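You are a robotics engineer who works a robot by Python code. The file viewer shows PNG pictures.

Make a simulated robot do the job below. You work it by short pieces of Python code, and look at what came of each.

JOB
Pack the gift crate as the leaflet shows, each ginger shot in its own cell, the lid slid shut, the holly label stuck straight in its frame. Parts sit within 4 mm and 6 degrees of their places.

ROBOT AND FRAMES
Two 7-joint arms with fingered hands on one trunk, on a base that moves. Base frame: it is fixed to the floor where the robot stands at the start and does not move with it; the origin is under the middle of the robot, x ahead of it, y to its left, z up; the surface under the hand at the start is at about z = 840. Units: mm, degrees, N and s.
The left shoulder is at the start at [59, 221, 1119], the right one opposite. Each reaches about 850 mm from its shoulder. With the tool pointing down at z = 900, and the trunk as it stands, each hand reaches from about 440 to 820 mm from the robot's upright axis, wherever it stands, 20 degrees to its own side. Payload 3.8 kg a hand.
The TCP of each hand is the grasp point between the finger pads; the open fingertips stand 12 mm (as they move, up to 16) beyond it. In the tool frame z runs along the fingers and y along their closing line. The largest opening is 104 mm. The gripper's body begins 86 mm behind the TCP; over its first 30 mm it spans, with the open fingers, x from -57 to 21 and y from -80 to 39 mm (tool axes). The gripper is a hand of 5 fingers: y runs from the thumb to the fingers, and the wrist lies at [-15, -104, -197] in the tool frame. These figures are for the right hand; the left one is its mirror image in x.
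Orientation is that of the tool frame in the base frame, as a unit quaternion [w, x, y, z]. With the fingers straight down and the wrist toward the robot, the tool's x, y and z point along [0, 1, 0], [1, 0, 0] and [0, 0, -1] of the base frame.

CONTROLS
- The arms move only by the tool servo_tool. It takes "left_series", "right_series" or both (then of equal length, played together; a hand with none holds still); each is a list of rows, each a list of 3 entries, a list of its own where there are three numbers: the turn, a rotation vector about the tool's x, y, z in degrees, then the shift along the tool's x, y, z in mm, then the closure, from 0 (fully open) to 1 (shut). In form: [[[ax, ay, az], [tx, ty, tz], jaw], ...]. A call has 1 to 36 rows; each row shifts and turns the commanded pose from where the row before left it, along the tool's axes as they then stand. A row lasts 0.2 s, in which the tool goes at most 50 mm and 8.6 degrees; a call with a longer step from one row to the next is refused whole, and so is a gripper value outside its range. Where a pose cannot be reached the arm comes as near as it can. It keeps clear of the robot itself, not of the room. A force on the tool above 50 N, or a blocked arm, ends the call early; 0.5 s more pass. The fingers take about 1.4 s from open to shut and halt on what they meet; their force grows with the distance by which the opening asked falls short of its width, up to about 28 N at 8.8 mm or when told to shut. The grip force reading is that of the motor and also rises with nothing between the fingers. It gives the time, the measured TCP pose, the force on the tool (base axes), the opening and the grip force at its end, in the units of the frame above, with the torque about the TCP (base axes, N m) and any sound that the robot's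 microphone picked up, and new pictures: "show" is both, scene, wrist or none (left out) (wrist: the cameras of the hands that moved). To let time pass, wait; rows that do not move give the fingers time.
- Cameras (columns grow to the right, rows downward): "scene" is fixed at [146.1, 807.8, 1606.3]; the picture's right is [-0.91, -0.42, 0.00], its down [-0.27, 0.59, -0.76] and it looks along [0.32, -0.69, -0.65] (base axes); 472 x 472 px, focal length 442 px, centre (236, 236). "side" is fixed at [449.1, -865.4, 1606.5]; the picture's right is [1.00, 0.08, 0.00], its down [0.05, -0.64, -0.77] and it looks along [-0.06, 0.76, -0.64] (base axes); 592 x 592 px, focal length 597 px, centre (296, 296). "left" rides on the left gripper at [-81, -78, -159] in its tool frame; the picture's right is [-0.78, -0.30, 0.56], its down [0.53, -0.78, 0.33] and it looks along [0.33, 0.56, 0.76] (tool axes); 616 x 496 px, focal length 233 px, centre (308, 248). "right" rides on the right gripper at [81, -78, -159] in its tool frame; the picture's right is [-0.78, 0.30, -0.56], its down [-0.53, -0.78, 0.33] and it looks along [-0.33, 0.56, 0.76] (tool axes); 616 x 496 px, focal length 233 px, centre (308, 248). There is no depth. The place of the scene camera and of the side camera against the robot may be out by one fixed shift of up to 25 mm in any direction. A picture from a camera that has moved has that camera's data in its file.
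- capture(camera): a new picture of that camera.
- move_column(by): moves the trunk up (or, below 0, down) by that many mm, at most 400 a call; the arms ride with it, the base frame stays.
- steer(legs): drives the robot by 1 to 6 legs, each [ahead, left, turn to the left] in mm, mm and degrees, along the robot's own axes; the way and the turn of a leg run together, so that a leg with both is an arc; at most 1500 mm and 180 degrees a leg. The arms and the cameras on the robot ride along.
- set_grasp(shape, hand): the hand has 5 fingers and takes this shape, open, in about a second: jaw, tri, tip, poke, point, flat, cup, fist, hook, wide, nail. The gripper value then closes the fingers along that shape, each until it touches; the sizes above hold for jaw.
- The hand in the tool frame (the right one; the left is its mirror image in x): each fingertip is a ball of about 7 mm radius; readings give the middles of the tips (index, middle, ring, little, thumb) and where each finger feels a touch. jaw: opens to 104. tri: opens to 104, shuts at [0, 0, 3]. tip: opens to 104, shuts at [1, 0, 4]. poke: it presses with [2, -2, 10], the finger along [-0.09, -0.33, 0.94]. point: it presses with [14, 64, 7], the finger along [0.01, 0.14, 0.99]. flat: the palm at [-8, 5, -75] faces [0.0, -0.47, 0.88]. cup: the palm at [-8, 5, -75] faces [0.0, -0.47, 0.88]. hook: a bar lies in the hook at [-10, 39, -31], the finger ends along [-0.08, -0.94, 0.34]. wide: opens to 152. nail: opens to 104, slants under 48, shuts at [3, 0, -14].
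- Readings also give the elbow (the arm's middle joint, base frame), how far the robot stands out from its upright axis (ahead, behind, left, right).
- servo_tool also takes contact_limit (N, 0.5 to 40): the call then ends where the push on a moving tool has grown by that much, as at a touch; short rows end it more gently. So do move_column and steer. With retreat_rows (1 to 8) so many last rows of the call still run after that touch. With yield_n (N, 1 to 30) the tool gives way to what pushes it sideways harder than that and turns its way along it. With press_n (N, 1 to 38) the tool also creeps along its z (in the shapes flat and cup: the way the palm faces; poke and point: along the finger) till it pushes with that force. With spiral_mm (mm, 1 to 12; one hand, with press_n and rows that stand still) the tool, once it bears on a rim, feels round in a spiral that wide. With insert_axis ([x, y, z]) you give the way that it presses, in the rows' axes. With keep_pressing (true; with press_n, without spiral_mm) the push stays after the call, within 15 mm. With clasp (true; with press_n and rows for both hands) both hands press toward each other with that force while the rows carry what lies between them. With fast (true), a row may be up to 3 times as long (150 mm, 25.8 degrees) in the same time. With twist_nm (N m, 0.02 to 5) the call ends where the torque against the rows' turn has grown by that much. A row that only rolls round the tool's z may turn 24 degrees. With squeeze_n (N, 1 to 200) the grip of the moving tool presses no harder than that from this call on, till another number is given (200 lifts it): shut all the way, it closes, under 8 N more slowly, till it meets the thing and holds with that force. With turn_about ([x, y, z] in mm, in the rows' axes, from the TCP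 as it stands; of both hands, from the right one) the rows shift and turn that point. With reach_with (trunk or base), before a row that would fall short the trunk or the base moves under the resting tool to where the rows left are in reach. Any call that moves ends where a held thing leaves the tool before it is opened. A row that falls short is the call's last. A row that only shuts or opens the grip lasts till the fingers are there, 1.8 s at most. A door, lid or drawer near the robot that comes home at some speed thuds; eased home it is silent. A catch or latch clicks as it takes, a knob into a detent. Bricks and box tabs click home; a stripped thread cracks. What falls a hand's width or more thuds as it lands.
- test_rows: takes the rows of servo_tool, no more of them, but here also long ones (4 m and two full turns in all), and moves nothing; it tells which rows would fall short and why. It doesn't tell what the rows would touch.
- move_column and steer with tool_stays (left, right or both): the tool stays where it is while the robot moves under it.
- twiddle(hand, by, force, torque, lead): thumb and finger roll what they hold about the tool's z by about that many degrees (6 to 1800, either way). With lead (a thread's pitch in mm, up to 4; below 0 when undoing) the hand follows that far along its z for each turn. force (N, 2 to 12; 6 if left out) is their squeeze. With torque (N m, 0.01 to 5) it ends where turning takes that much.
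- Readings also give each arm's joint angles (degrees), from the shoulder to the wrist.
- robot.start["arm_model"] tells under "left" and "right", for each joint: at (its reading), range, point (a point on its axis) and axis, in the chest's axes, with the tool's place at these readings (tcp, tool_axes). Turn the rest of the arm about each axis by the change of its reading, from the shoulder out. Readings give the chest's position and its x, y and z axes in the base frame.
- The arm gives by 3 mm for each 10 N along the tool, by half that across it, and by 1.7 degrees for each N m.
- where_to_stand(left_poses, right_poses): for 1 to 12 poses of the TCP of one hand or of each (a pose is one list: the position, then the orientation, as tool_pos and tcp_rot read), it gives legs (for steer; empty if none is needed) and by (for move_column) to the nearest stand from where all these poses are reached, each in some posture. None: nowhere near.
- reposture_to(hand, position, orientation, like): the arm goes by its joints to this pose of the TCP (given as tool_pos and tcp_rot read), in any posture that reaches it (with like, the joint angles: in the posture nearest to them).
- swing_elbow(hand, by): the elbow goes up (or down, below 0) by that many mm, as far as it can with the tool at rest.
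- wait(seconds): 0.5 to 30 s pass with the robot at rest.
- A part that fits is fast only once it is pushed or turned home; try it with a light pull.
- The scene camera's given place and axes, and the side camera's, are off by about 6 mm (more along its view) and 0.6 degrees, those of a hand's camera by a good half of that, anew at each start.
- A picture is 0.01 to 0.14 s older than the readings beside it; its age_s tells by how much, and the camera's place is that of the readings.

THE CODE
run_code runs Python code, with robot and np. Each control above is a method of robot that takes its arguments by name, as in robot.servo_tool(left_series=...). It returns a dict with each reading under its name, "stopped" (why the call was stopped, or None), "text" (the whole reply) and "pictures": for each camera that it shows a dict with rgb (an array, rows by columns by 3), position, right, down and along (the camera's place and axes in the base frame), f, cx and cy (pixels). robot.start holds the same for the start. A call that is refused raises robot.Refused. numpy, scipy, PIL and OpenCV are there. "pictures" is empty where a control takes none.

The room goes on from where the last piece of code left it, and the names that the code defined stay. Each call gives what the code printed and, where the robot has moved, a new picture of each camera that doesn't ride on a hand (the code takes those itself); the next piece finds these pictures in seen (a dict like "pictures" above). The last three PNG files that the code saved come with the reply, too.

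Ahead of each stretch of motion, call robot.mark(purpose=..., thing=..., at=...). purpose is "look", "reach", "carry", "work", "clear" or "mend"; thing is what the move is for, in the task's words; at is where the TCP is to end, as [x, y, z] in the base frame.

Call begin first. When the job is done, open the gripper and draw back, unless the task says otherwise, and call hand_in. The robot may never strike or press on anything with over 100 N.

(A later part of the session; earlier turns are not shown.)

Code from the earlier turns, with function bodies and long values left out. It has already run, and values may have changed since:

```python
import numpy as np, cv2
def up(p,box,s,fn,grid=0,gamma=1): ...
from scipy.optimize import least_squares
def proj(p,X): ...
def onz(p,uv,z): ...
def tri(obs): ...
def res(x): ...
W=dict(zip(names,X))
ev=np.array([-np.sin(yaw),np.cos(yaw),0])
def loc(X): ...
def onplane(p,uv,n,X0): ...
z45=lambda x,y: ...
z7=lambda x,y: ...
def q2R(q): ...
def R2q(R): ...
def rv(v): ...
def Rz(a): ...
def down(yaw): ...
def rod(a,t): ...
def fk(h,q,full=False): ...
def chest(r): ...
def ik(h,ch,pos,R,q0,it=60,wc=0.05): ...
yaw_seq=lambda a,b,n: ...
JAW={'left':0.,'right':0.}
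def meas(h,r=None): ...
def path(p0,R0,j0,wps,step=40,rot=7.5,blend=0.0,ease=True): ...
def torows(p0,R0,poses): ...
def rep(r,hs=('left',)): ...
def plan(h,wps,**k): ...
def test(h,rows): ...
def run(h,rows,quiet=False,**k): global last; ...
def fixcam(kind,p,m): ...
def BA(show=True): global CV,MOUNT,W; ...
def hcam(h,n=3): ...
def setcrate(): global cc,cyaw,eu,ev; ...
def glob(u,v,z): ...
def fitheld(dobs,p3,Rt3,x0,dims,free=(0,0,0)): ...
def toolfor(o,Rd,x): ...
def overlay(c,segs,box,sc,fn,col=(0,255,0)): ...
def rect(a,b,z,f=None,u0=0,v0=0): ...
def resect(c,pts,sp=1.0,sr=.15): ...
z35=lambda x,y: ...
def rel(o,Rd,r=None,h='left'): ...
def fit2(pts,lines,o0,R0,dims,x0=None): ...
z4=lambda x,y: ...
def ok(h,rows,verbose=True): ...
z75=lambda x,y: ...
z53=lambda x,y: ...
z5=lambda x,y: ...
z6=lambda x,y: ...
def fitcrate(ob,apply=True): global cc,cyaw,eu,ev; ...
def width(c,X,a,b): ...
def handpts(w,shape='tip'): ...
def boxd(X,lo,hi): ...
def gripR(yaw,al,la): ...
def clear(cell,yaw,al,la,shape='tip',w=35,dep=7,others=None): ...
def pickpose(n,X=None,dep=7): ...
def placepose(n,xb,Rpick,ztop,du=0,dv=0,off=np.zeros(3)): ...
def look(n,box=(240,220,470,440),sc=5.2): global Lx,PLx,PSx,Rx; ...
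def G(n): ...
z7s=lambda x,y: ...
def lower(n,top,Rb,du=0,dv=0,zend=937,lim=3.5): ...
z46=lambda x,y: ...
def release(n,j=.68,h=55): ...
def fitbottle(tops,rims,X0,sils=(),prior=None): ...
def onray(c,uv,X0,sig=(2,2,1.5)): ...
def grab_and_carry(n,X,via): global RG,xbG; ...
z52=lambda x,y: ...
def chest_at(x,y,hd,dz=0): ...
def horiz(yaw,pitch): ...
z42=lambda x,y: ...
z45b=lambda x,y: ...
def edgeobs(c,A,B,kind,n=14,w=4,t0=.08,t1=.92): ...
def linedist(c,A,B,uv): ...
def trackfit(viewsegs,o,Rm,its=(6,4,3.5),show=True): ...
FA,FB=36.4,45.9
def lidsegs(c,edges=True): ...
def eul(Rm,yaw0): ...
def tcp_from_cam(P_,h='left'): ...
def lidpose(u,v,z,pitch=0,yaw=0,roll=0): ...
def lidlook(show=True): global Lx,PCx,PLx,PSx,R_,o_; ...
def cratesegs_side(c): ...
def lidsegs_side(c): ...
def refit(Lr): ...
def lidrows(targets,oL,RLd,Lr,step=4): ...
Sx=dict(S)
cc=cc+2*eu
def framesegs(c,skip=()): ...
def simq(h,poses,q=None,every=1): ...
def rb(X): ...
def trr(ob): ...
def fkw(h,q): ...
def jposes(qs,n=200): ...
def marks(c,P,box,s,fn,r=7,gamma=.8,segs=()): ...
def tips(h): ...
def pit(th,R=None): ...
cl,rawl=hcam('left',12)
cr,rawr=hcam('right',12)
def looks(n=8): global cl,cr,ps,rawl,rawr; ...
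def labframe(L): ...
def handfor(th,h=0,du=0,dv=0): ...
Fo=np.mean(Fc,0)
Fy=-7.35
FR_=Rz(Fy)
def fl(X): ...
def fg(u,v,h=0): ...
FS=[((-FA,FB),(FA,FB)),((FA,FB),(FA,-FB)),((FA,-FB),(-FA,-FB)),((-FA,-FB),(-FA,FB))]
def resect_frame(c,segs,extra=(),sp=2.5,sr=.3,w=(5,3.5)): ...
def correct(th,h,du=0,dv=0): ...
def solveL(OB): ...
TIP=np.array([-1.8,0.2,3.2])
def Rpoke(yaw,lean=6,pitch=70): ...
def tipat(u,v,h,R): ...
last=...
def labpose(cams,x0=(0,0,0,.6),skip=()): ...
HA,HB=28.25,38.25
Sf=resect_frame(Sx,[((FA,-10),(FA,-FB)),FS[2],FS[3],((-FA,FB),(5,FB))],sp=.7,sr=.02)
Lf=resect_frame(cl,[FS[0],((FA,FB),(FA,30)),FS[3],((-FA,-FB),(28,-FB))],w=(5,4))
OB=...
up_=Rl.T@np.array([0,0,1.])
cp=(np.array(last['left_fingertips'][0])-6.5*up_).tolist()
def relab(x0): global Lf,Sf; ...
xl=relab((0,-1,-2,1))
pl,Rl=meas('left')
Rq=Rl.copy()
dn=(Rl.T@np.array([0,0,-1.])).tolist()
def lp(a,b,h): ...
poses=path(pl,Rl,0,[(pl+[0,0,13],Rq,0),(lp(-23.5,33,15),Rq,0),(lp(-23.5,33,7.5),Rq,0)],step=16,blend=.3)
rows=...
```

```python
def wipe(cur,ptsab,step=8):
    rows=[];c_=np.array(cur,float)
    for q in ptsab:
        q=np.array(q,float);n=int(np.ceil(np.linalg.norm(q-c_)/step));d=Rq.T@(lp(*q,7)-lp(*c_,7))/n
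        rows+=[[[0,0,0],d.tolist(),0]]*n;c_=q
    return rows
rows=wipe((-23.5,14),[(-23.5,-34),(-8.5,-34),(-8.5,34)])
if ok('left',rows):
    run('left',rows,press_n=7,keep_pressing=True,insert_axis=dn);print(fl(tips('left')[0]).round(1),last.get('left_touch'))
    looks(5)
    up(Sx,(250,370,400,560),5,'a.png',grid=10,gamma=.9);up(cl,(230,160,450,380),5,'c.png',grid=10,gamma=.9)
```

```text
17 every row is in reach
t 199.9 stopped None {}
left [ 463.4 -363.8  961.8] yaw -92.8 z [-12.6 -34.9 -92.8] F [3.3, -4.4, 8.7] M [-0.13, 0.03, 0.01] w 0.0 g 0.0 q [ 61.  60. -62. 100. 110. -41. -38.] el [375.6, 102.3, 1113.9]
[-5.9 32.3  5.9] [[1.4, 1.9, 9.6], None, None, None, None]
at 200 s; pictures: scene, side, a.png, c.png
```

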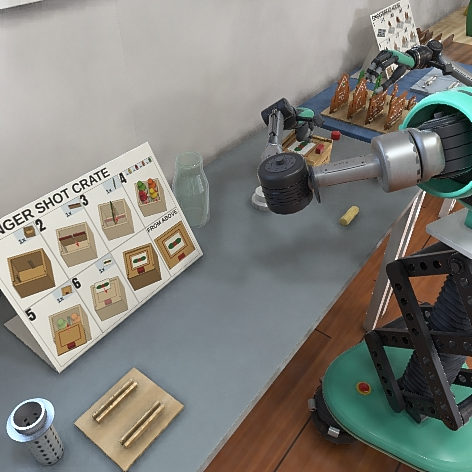

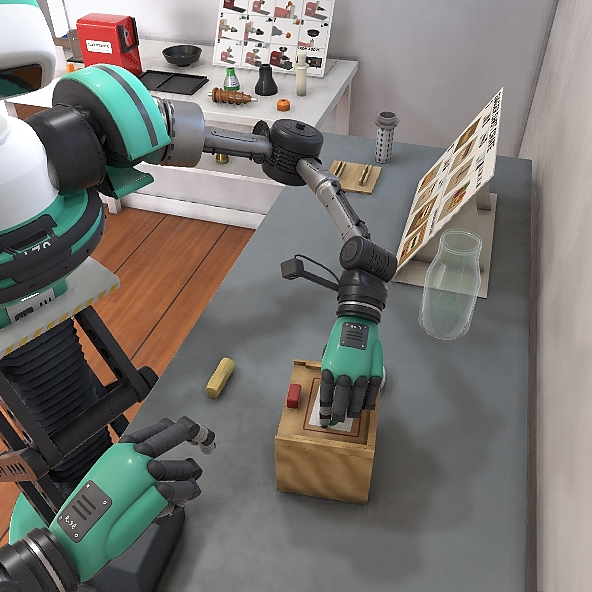

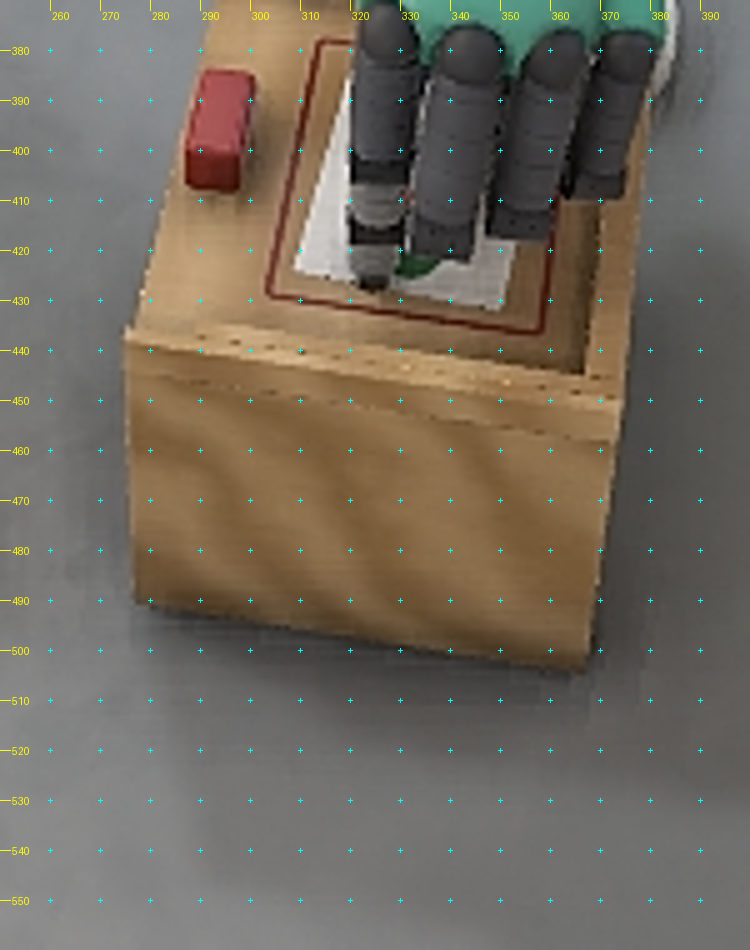

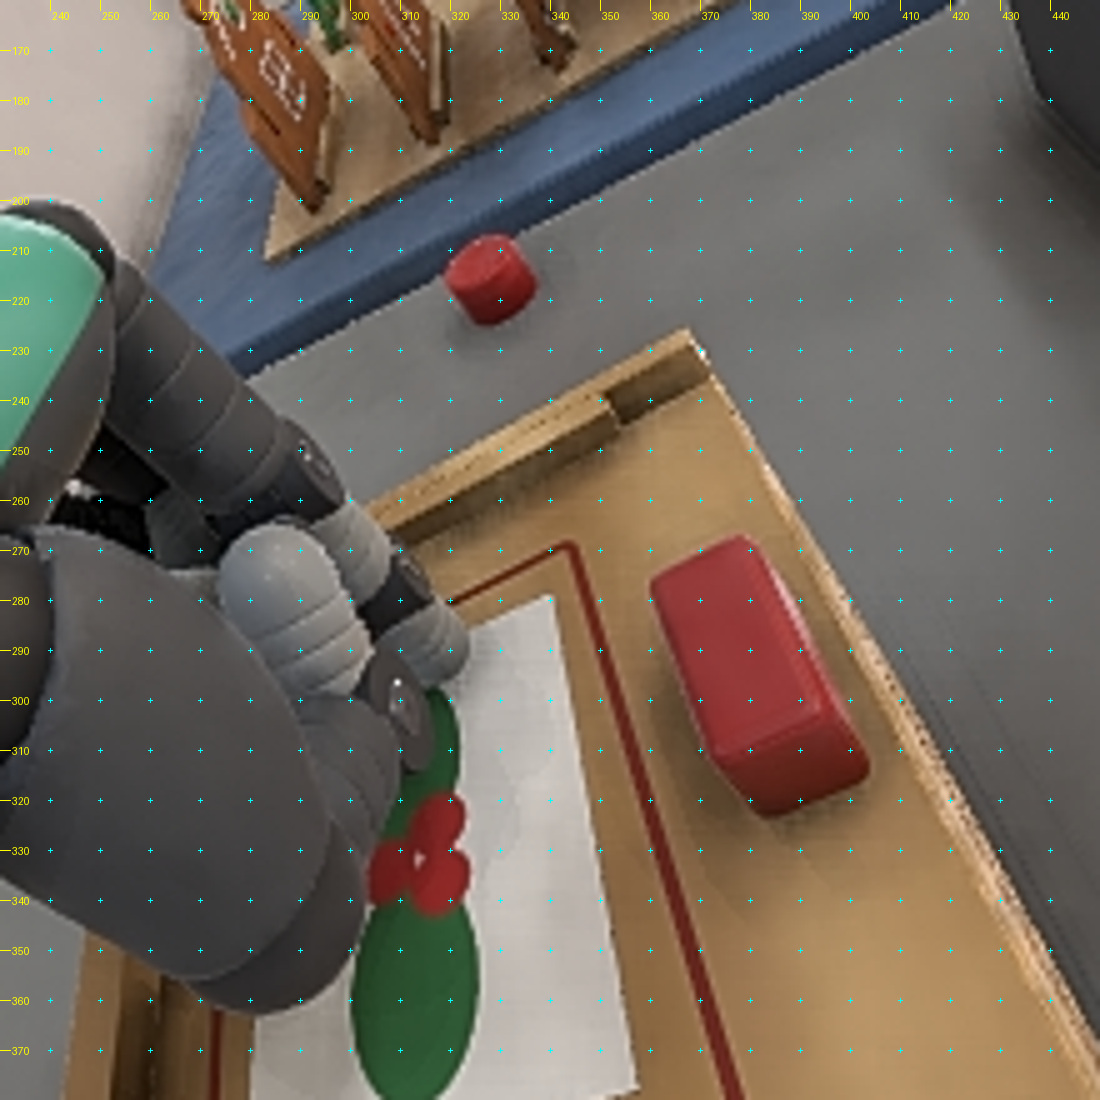

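```python
looks(8)
up(Sx,(260,345,400,515),6.3,'a.png',grid=10,gamma=.9);up(cl,None,1.7,'b.png',gamma=.8)
cc0=cc.copy();cyaw0=cyaw
x=fitcrate([(Sx,'FR',(274.8,437.8)),(Sx,'BR',(374.3,452)),(Sx,'FRb',(277,490.3)),(Sx,'BRb',(367.3,504))])
print(cc,cyaw,FR_.T@(cc-cc0),'finger in crate',loc(tips('left')[0]).round(1))
print({k:np.round(W[k]).tolist() for k in ('cFL','cBL','cBR','cFR','hole')})
```

```text
crate shift [9.85, 66.35, 2.48] [-0.1  0.1  0.5  0.1 -0.5 -0.2  0.1 -0. ]
[ 466.1 -330.7  961.7] -4.667729731487842 [ 1.3 67.1  0. ] finger in crate [ -3.9 -33.9 959.2]
{'cFL': [399.0, -317.0, 962.0], 'cBL': [527.0, -334.0, 962.0], 'cBR': [509.0, -475.0, 962.0], 'cFR': [381.0, -459.0, 962.0], 'hole': [516.0, -173.0, 894.0]}
at 200 s; pictures: a.png, b.png
```

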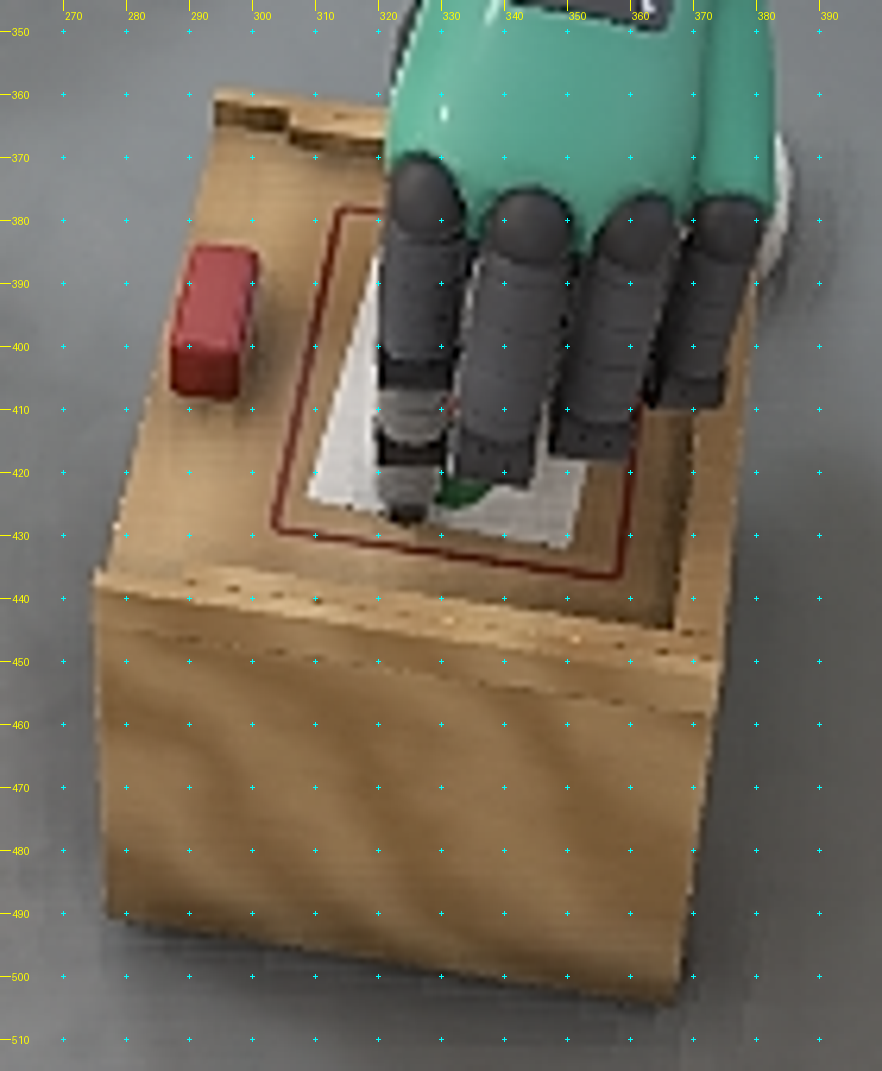

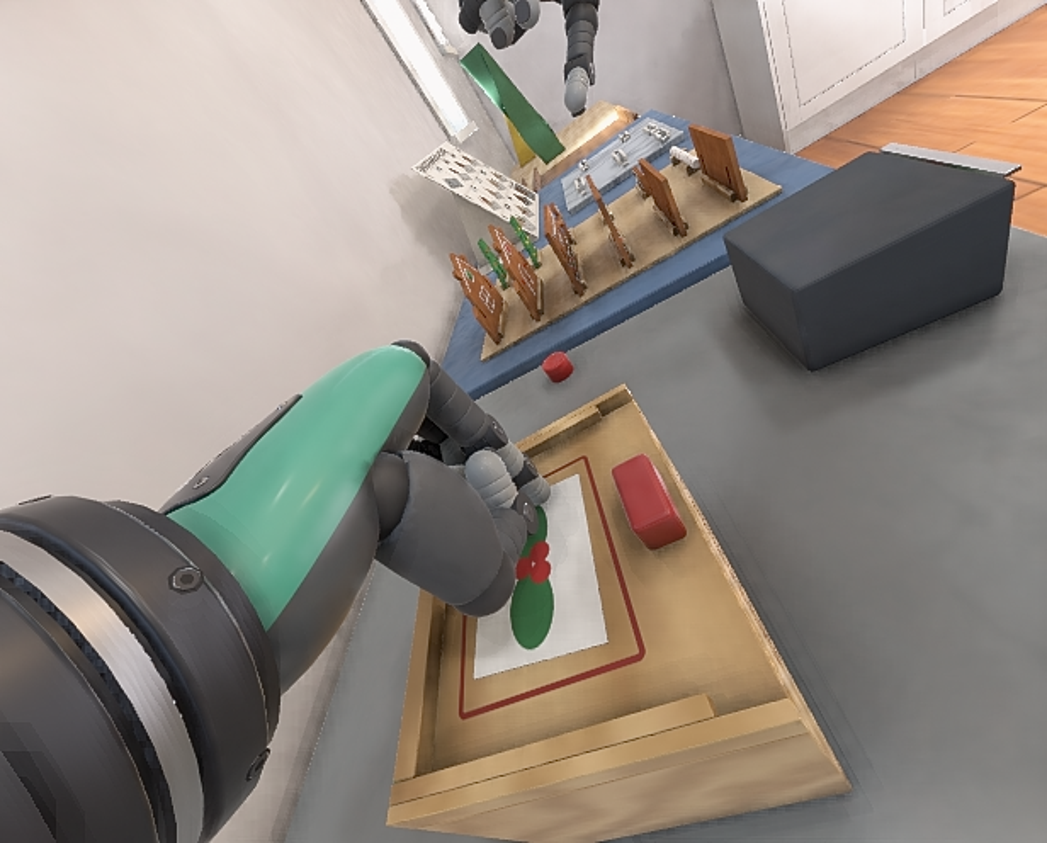

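```python
Fo0,Fy0=Fo.copy(),Fy
def refit_frame(segs,guess=None):
    global Fo,Fy,FR_
    if guess is not None: Fo,Fy=guess;FR_=Rz(Fy)
    for w in (4,3):
        O=[(np.r_[A,0.],np.r_[B,0.],np.array(edgeobs(Sx,fg(*A),fg(*B),'ridge',w=w))) for A,B in segs];O=[o for o in O if len(o[2])]
        f=lambda x:np.r_[np.concatenate([linedist(Sx,Fo+[x[0],x[1],0]+Rz(Fy+x[2])@A,Fo+[x[0],x[1],0]+Rz(Fy+x[2])@B,U) for A,B,U in O]),x/20]
        s=least_squares(f,np.zeros(3),loss='cauchy',f_scale=.4);Fo=Fo+[s.x[0],s.x[1],0];Fy+=s.x[2];FR_=Rz(Fy)
    print('frame',Fo.round(1),round(Fy,2),[len(o[2]) for o in O],'med',np.median(abs(s.fun[:-3])).round(2),'in crate',loc(Fo).round(1))
refit_frame([FS[3],FS[2],((FA,-20),(FA,-FB))],guess=(glob(4.9,.7,953.3),cyaw-.2))
Lf=resect_frame(cl,[FS[0],FS[3],((-FA,-FB),(-15,-FB)),((FA,FB),(FA,10))],w=(7,4))
xl=labpose([(Sx,[((-HA,20),(-HA,-HB)),((-HA,-HB),(-15,-HB)),((5,-HB),(HA,-HB)),((HA,-HB),(HA,-22))]),(Lf,[((-HA,HB),(-HA,-HB)),((-HA,HB),(HA,HB)),((HA,HB),(HA,12))])],x0=xl)
def stroke(a,b0=34,b1=-37,F=7,extra=()):
    pl,Rl=meas('left')
    poses=path(pl,Rl,0,[(np.r_[pl[:2],lp(a,b0,16)[2]],Rq,0),(lp(a,b0,16),Rq,0),(lp(a,b0,8.3),Rq,0)],step=20,blend=.25)
    rows=torows(pl,Rl,poses);rows2=[[[0,0,0],[0,0,0],0]]*3+wipe((a,b0),[(a,b1)]+list(extra),step=7.5)
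    if ok('left',rows+rows2):
        run('left',rows);print(fl(tips('left')[0]).round(1))
        run('left',rows2,press_n=F,keep_pressing=True,insert_axis=dn);print(fl(tips('left')[0]).round(1),last.get('left_touch'))
robot.mark(purpose='work',thing='holly label',at=lp(23.5,-36,7).round().tolist())
stroke(23.5)
looks(5)
up(Sx,(250,345,400,555),5,'a.png',grid=10,gamma=.9);up(cl,(230,180,480,440),4,'c.png',grid=20,gamma=.9)
```

```text
frame [ 471.8 -330.5  953.3] -5.3 [14, 14, 14] med 0.05 in crate [  5.7   0.7 953.3]
resect [-1.87, -2.94, -1.21, -0.03, 0.07, 0.2] [(14, -0.01), (14, 0.0), (14, 0.02), (14, -0.01)]
label u,v,turn,h [-0.42, -1.0, -3.61, 0.8] [-0.2, -0.1, -0.1, 0.1, 0.1, 0.1, 0.1]
19 every row is in reach
t 201.5 stopped None {}
left [ 500.2 -294.5  962.3] yaw -92.9 z [-12.6 -33.4 -93.4] F [-1.3, -0.5, 3.8] M [-0.05, 0.0, -0.01] w 0.0 g 0.0 q [ 56.  67. -56.  97. 120. -48. -50.] el [360.5, 139.5, 1124.4]
[22.2 36.2  7. ]
t 204.6 stopped None {}
left [ 491.1 -363.8  961.7] yaw -92.7 z [-12.5 -33.4 -93.4] F [0.4, 1.4, 5.9] M [-0.06, -0.01, 0.01] w 0.0 g 0.0 q [ 61.  56. -59.  93. 110. -46. -41.] el [378.6, 88.2, 1103.4]
[ 21.6 -37.4   6.6] [[1.3, 6.3, 11.3], None, None, None, None]
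at 205 s; pictures: scene, side, a.png, c.png
```

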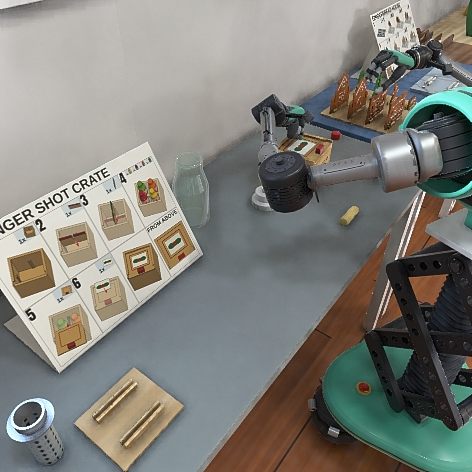

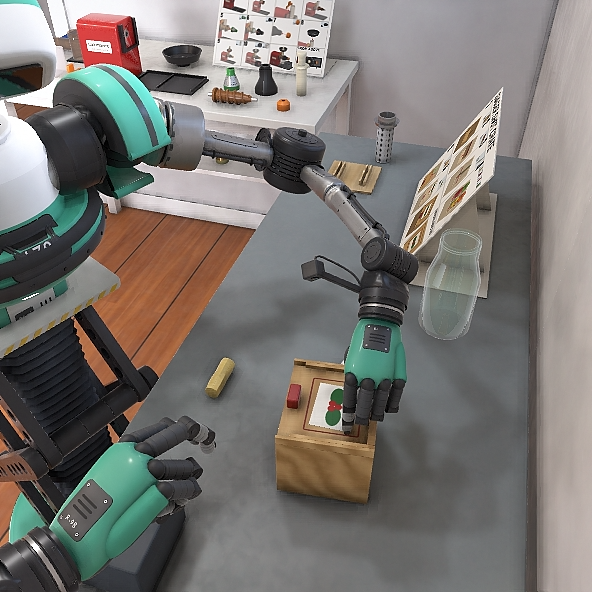

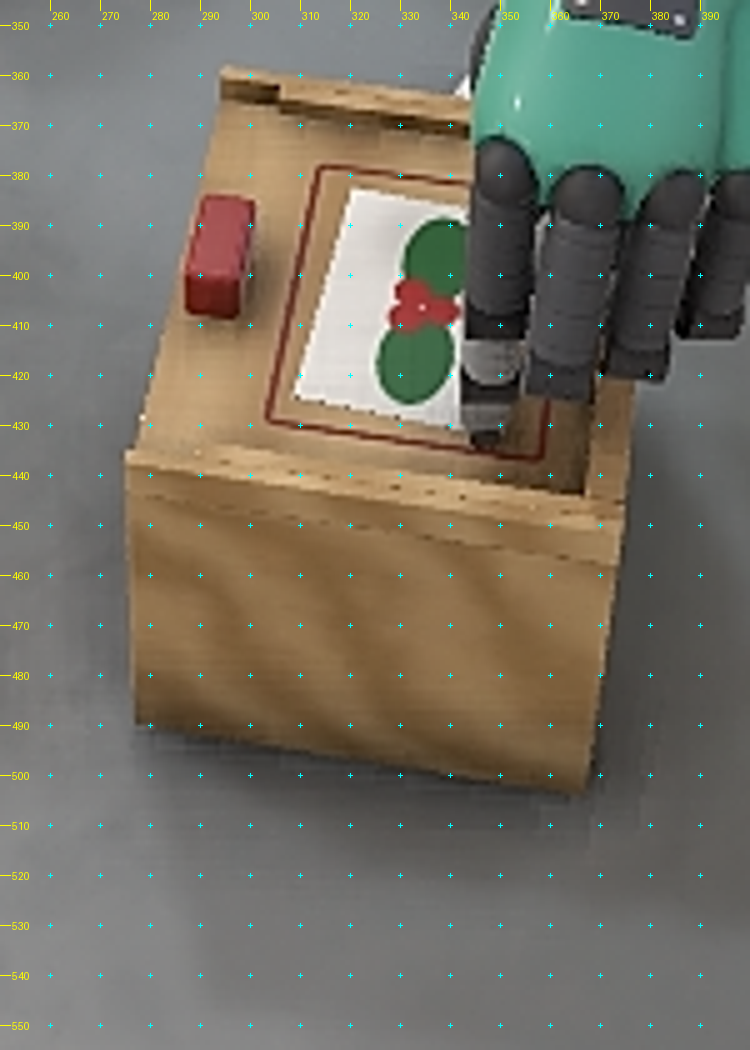

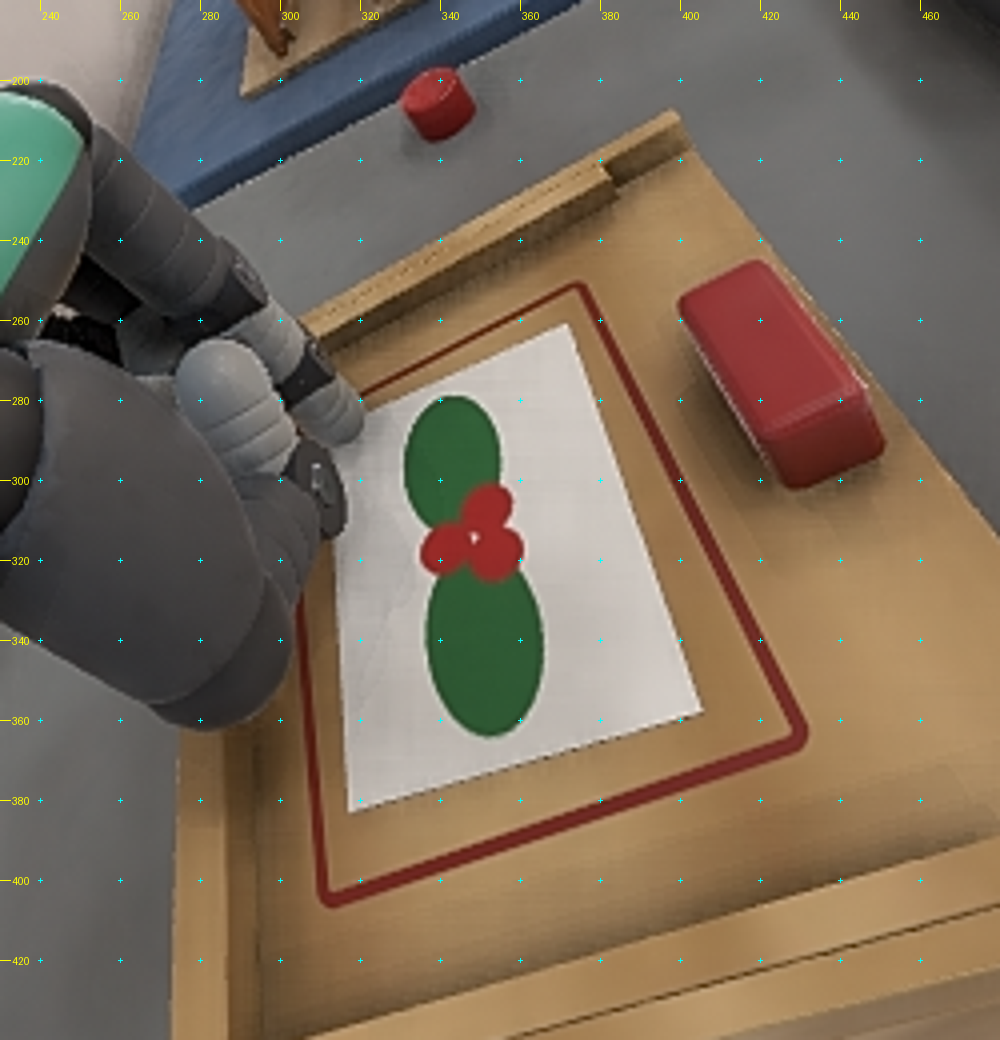

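```python
robot.mark(purpose='work',thing='holly label',at=lp(8.5,-36,7).round().tolist())
stroke(8.5,b1=-36)
looks(4)
refit_frame([FS[3],((-FA,FB),(0,FB)),((-FA,-FB),(-5,-FB))])
up(Sx,(250,345,400,555),5,'a.png',grid=10,gamma=.9)
```

```text
19 every row is in reach
t 206.2 stopped None {}
left [ 486.  -297.7  962. ] yaw -92.8 z [-12.6 -34.9 -92.8] F [0.3, -0.7, 3.5] M [-0.03, 0.0, 0.01] w 0.0 g 0.0 q [ 53.  68. -54. 101. 119. -46. -48.] el [354.8, 147.2, 1120.2]
[ 8.3 32.   7.1]
t 209.3 stopped None {}
left [ 476.2 -366.4  961.7] yaw -92.7 z [-12.4 -35.  -92.9] F [0.9, 1.2, 6.0] M [-0.01, 0.04, 0.04] w 0.0 g 0.1 q [ 58.  57. -58.  96. 108. -45. -39.] el [373.3, 94.1, 1100.9]
[  6.3 -37.7   6.8] [[1.0, 2.9, 10.0], None, None, None, None]
frame [ 471.8 -330.8  953.3] -5.2 [14, 11, 14] med 0.03 in crate [  5.7   0.4 953.3]
at 209 s; pictures: scene, side, a.png
```

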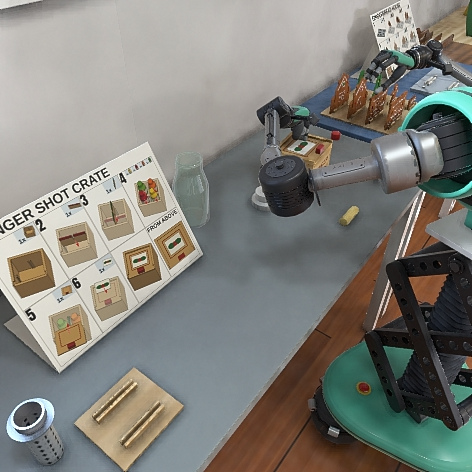

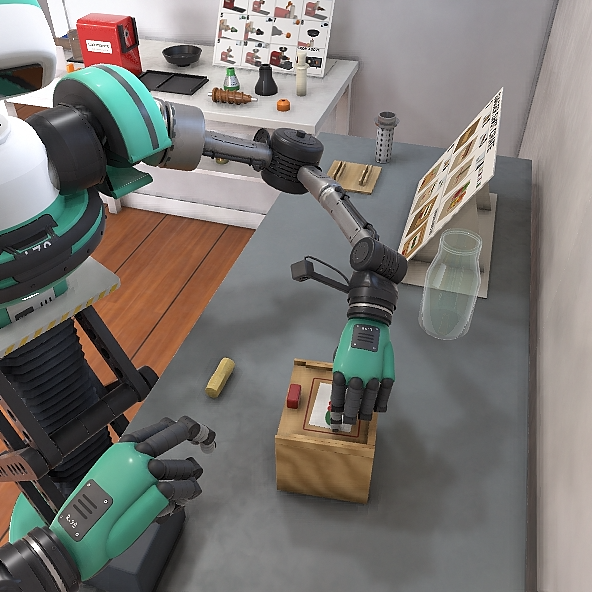

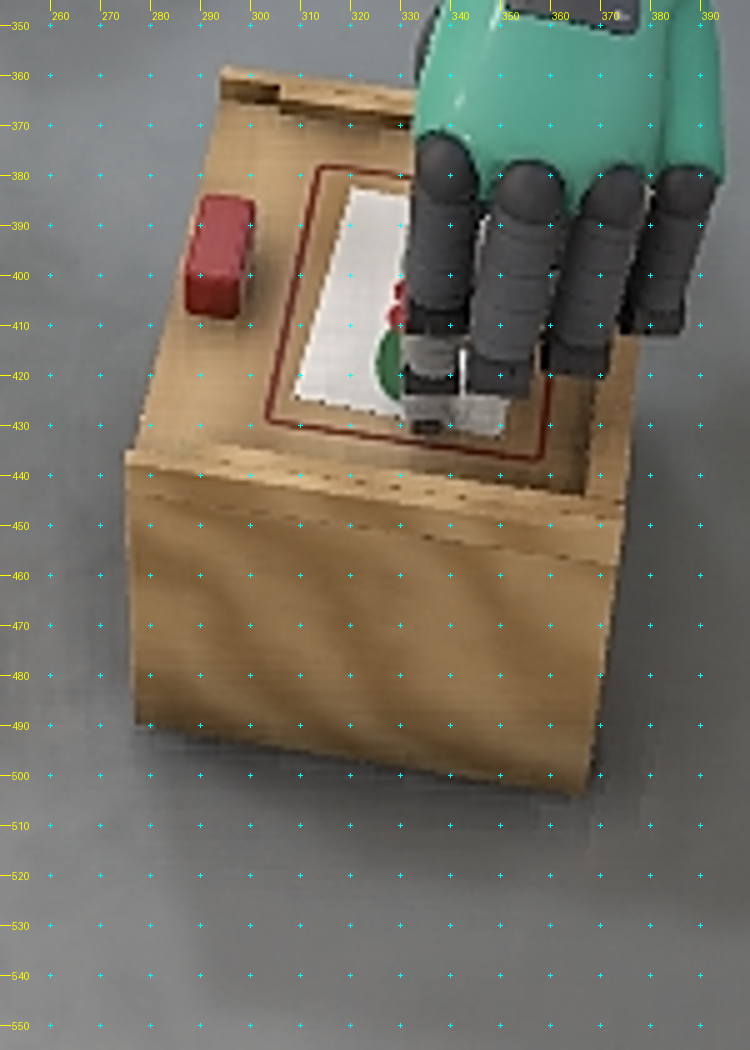

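```python
robot.mark(purpose='work',thing='holly label',at=lp(-8.5,-36,7).round().tolist())
stroke(-8.5,b0=35,b1=-36)
pl,Rl=meas('left');tp=tips('left')[0];print(loc(tp).round(1))
w1=glob(1.5,-53,tp[2]);w2=w1-Rz(cyaw0)[:,1]*40
def line(a,b,step):
    n=int(np.ceil(np.linalg.norm(b-a)/step));return [[[0,0,0],(Rl.T@(b-a)/n).tolist(),0]]*n
rows=line(tp,w1,6)+line(w1,w2,6)
if ok('left',rows):
    robot.mark(purpose='mend',thing='gift crate',at=(pl+w2-tp-Rz(cyaw0)[:,1]*30).round().tolist())
    run('left',rows,press_n=3,keep_pressing=True,insert_axis=dn);print(last.get('left_touch'))
looks(5)
up(Sx,(250,345,400,555),5,'a.png',grid=10,gamma=.9);up(cl,(230,180,480,440),4,'c.png',grid=20,gamma=.9)
```

```text
19 every row is in reach
t 211.0 stopped None {}
left [ 470.1 -293.7  962.3] yaw -92.5 z [-12.9 -34.4 -93. ] F [0.4, -0.9, 1.0] M [0.04, 0.02, -0.01] w 0.0 g 0.1 q [ 50.  70. -52. 105. 118. -44. -46.] el [351.7, 156.1, 1124.2]
[-7.  37.1  6.5]
t 214.1 stopped None {}
left [ 459.6 -362.1  960.4] yaw -92.7 z [-12.8 -34.5 -93. ] F [-0.6, 2.0, 5.5] M [-0.05, 0.0, -0.01] w 0.0 g 0.1 q [ 56.  58. -56. 101. 106. -44. -35.] el [373.1, 103.3, 1098.7]
[-11.4 -38.3   5.6] [[1.7, 5.7, 11.3], None, None, None, None]
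[ -6.1 -37.8 958.9]
10 every row is in reach
t 216.5 stopped None {}
left [ 460.9 -415.7  962.2] yaw -92.8 z [-12.8 -34.2 -93.1] F [1.3, 4.4, 2.9] M [0.02, -0.05, -0.04] w 0.0 g 0.0 q [ 61.  48. -58.  93. 100. -45. -31.] el [384.6, 49.4, 1085.9]
[[-5.6, -5.6, 2.1], None, None, None, None]
at 217 s; pictures: scene, side, a.png, c.png
```

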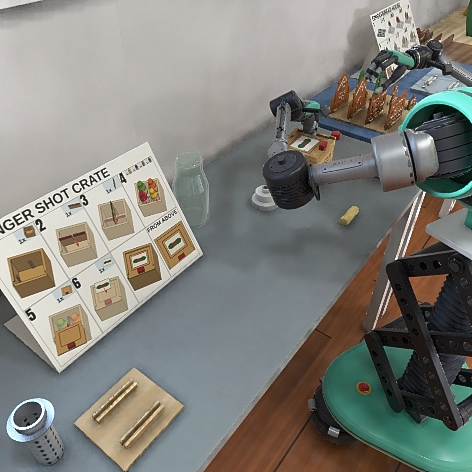

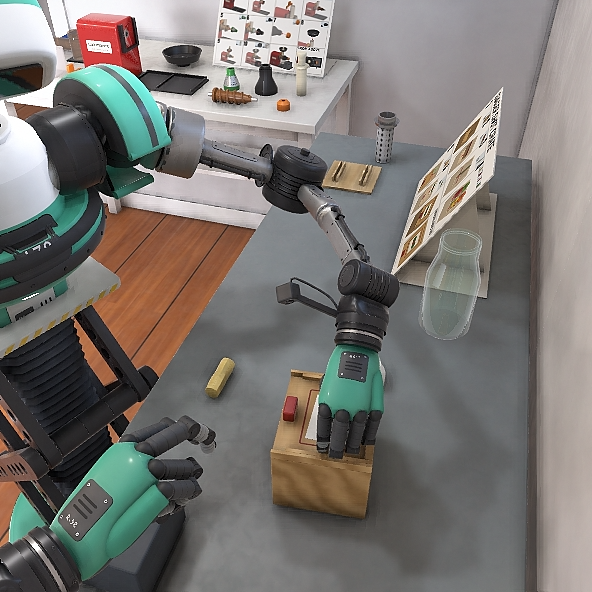

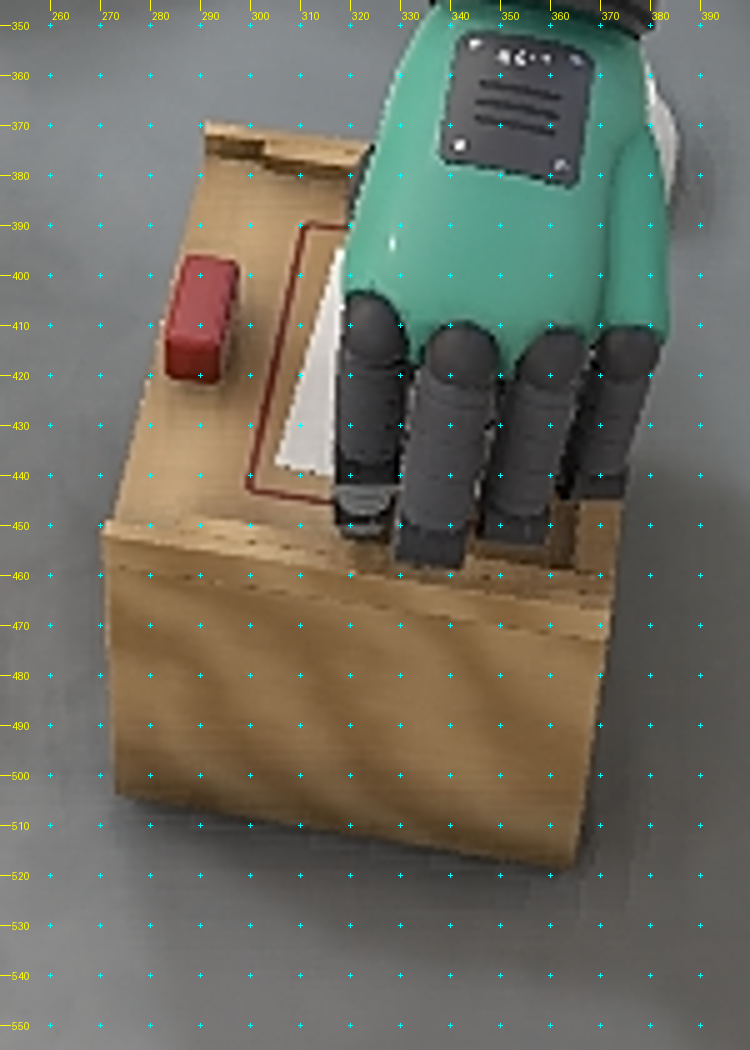

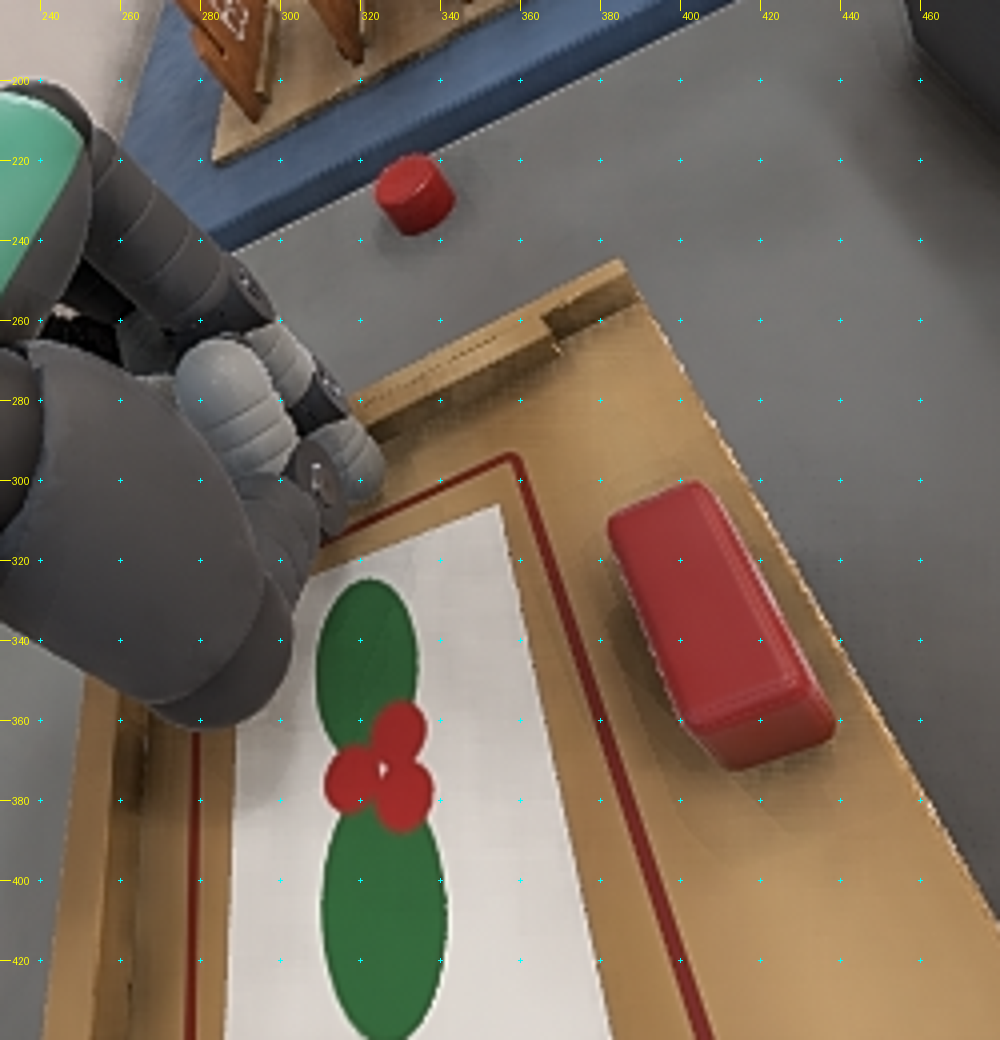

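```python
print(last['left_fingertips'])
x=fitcrate([(Sx,'FR',(270.5,451.3)),(Sx,'BR',(372.3,467)),(Sx,'FRb',(273,504)),(Sx,'BRb',(364.7,519)),(Sx,'FL',(290.8,369))])
rem=cc0-cc;print(cc,cyaw,'remaining',Rz(-cyaw)@rem,'finger in crate',loc(tips('left')[0]).round(1))
pl,Rl=meas('left');dv=(rem@ev)*ev
if abs(cyaw-cyaw0)<8 and 10<np.linalg.norm(dv)<55:
    rows=line(pl,pl+dv,6.5)
    if ok('left',rows): run('left',rows,press_n=3,keep_pressing=True,insert_axis=dn);print(last.get('left_touch'),last['left_fingertips'][0])
looks(5)
up(Sx,(250,365,400,575),5,'a.png',grid=10,gamma=.9)
```

```text
[[-3.9, -9.6, -1.9], [8.5, -2.8, -46.7], [25.1, -6.9, -54.8], [37.2, -7.5, -61.7], [-6.0, -2.7, -41.1]]
crate shift [-2.57, -21.9, -0.51] [-0.2  0.2  0.2  0.1 -0.5 -0.5  0.3 -0.3  0.2  0.5]
[ 463.5 -352.6  961.7] -5.17923162941484 remaining [ -3.2 -44.9   0. ] finger in crate [ -1.  -53.4 961. ]
7 every row is in reach
t 218.4 stopped None {}
left [ 457.5 -461.9  960.7] yaw -92.6 z [-12.7 -34.2 -93.1] F [-0.1, 4.2, 2.7] M [0.01, -0.05, -0.06] w 0.0 g 0.0 q [ 64.  40. -60.  87.  96. -45. -29.] el [389.2, 9.0, 1084.6]
[[-3.6, -6.4, 2.0], None, None, None, None] [-4.0, -10.3, -3.3]
at 218 s; pictures: scene, side, a.png
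```

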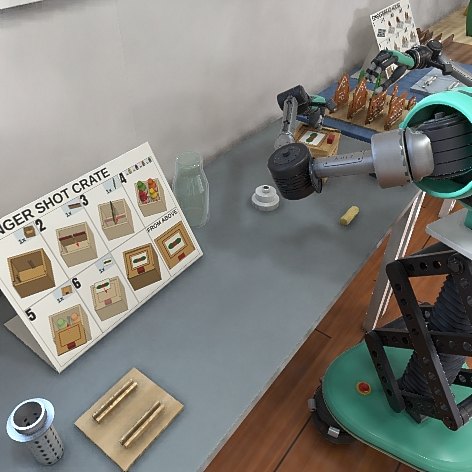

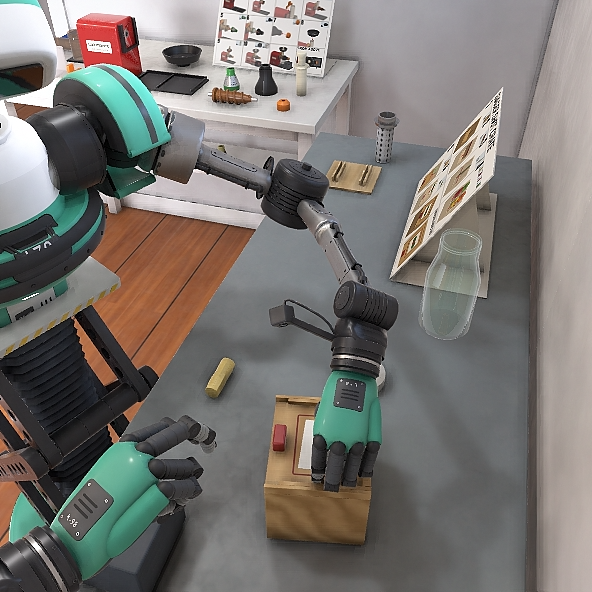

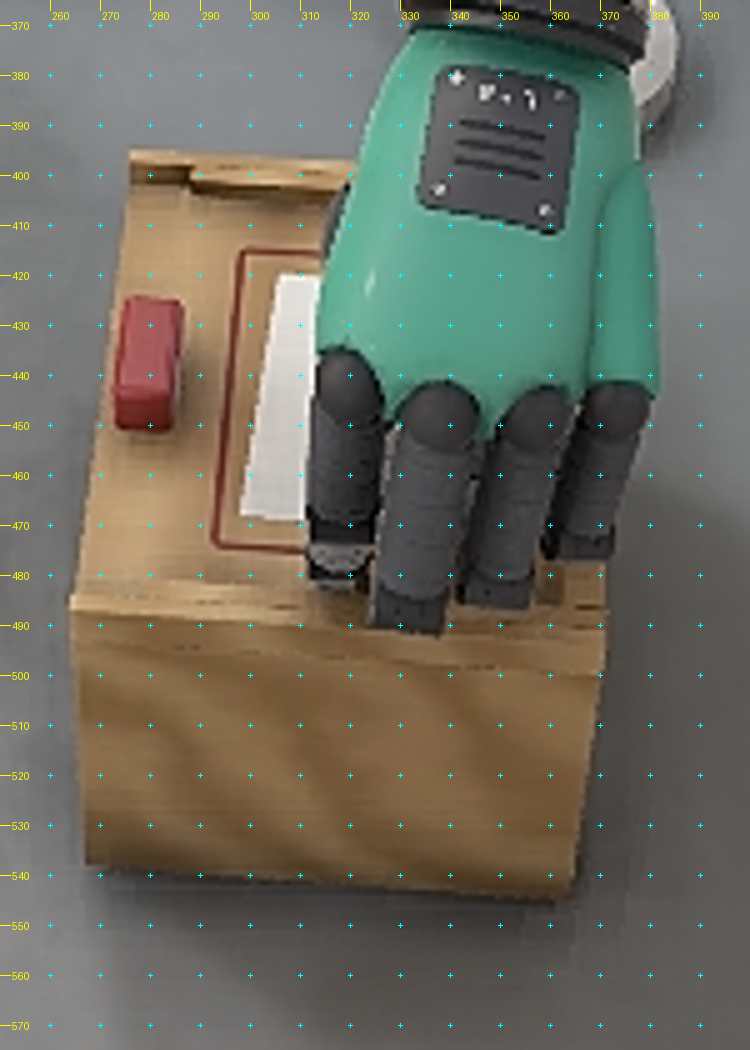

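```python
pl,Rl=meas('left');pr,Rr=meas('right')
endL=np.array([425,-270,1110.])
posesL=[(pl+ev*6+[0,0,5],Rl,0),(pl+ev*13+[0,0,14],Rl,0)]
posesL+=path(posesL[-1][0],Rl,0,[(pl+ev*35+[0,0,55],Rl,0),(endL,Rl,0)],step=38,blend=.5,ease=True)
n=len(posesL);endR=pr+[-50,-40,50]
posesR=[(pr+(endR-pr)*(i+1)/n,Rr,.5*(1-(i+1)/n)) for i in range(n)]
rl,rr=torows(pl,Rl,posesL),torows(pr,Rr,posesR)
t=robot.test_rows(left_series=rl,right_series=rr)['text'];print(n,t.split('\n')[0])
if t.startswith('every row is in reach'):
    robot.mark(purpose='clear',thing='gift crate',at=endL.tolist())
    last=robot.servo_tool(left_series=rl,right_series=rr);JAW['right']=0
    last=robot.set_grasp(shape='jaw',hand='left');rep(last,('left','right'))
looks(10)
up(Sx,(245,375,395,565),5.5,'a.png',grid=10,gamma=.9);up(cl,None,1.8,'b.png',gamma=.8);up(cr,None,1.7,'c.png',gamma=.8)
```

```text
10 every row is in reach
t 222.3 stopped None {}
left [ 425.  -272.3 1108.6] yaw -92.7 z [-12.9 -34.4 -93. ] F [0.2, -0.5, 0.0] M [-0.03, 0.01, -0.01] w 93.7 g 0.0 q [ 61.  79. -43. 118. 120. -53. -27.] el [340.0, 183.6, 1173.3]
right [ 278.5 -577.5 1138.8] yaw 58.6 z [ 49.6  57.8 -64.9] F [-1.0, 0.4, -0.5] M [-0.02, -0.06, -0.02] w 101.6 g 0.2 q [ 49.  48. -23.  88. 136. -76. -68.] el [-121.7, -633.7, 1066.3]
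at 223 s; pictures: scene, side, a.png, b.png, c.png
```

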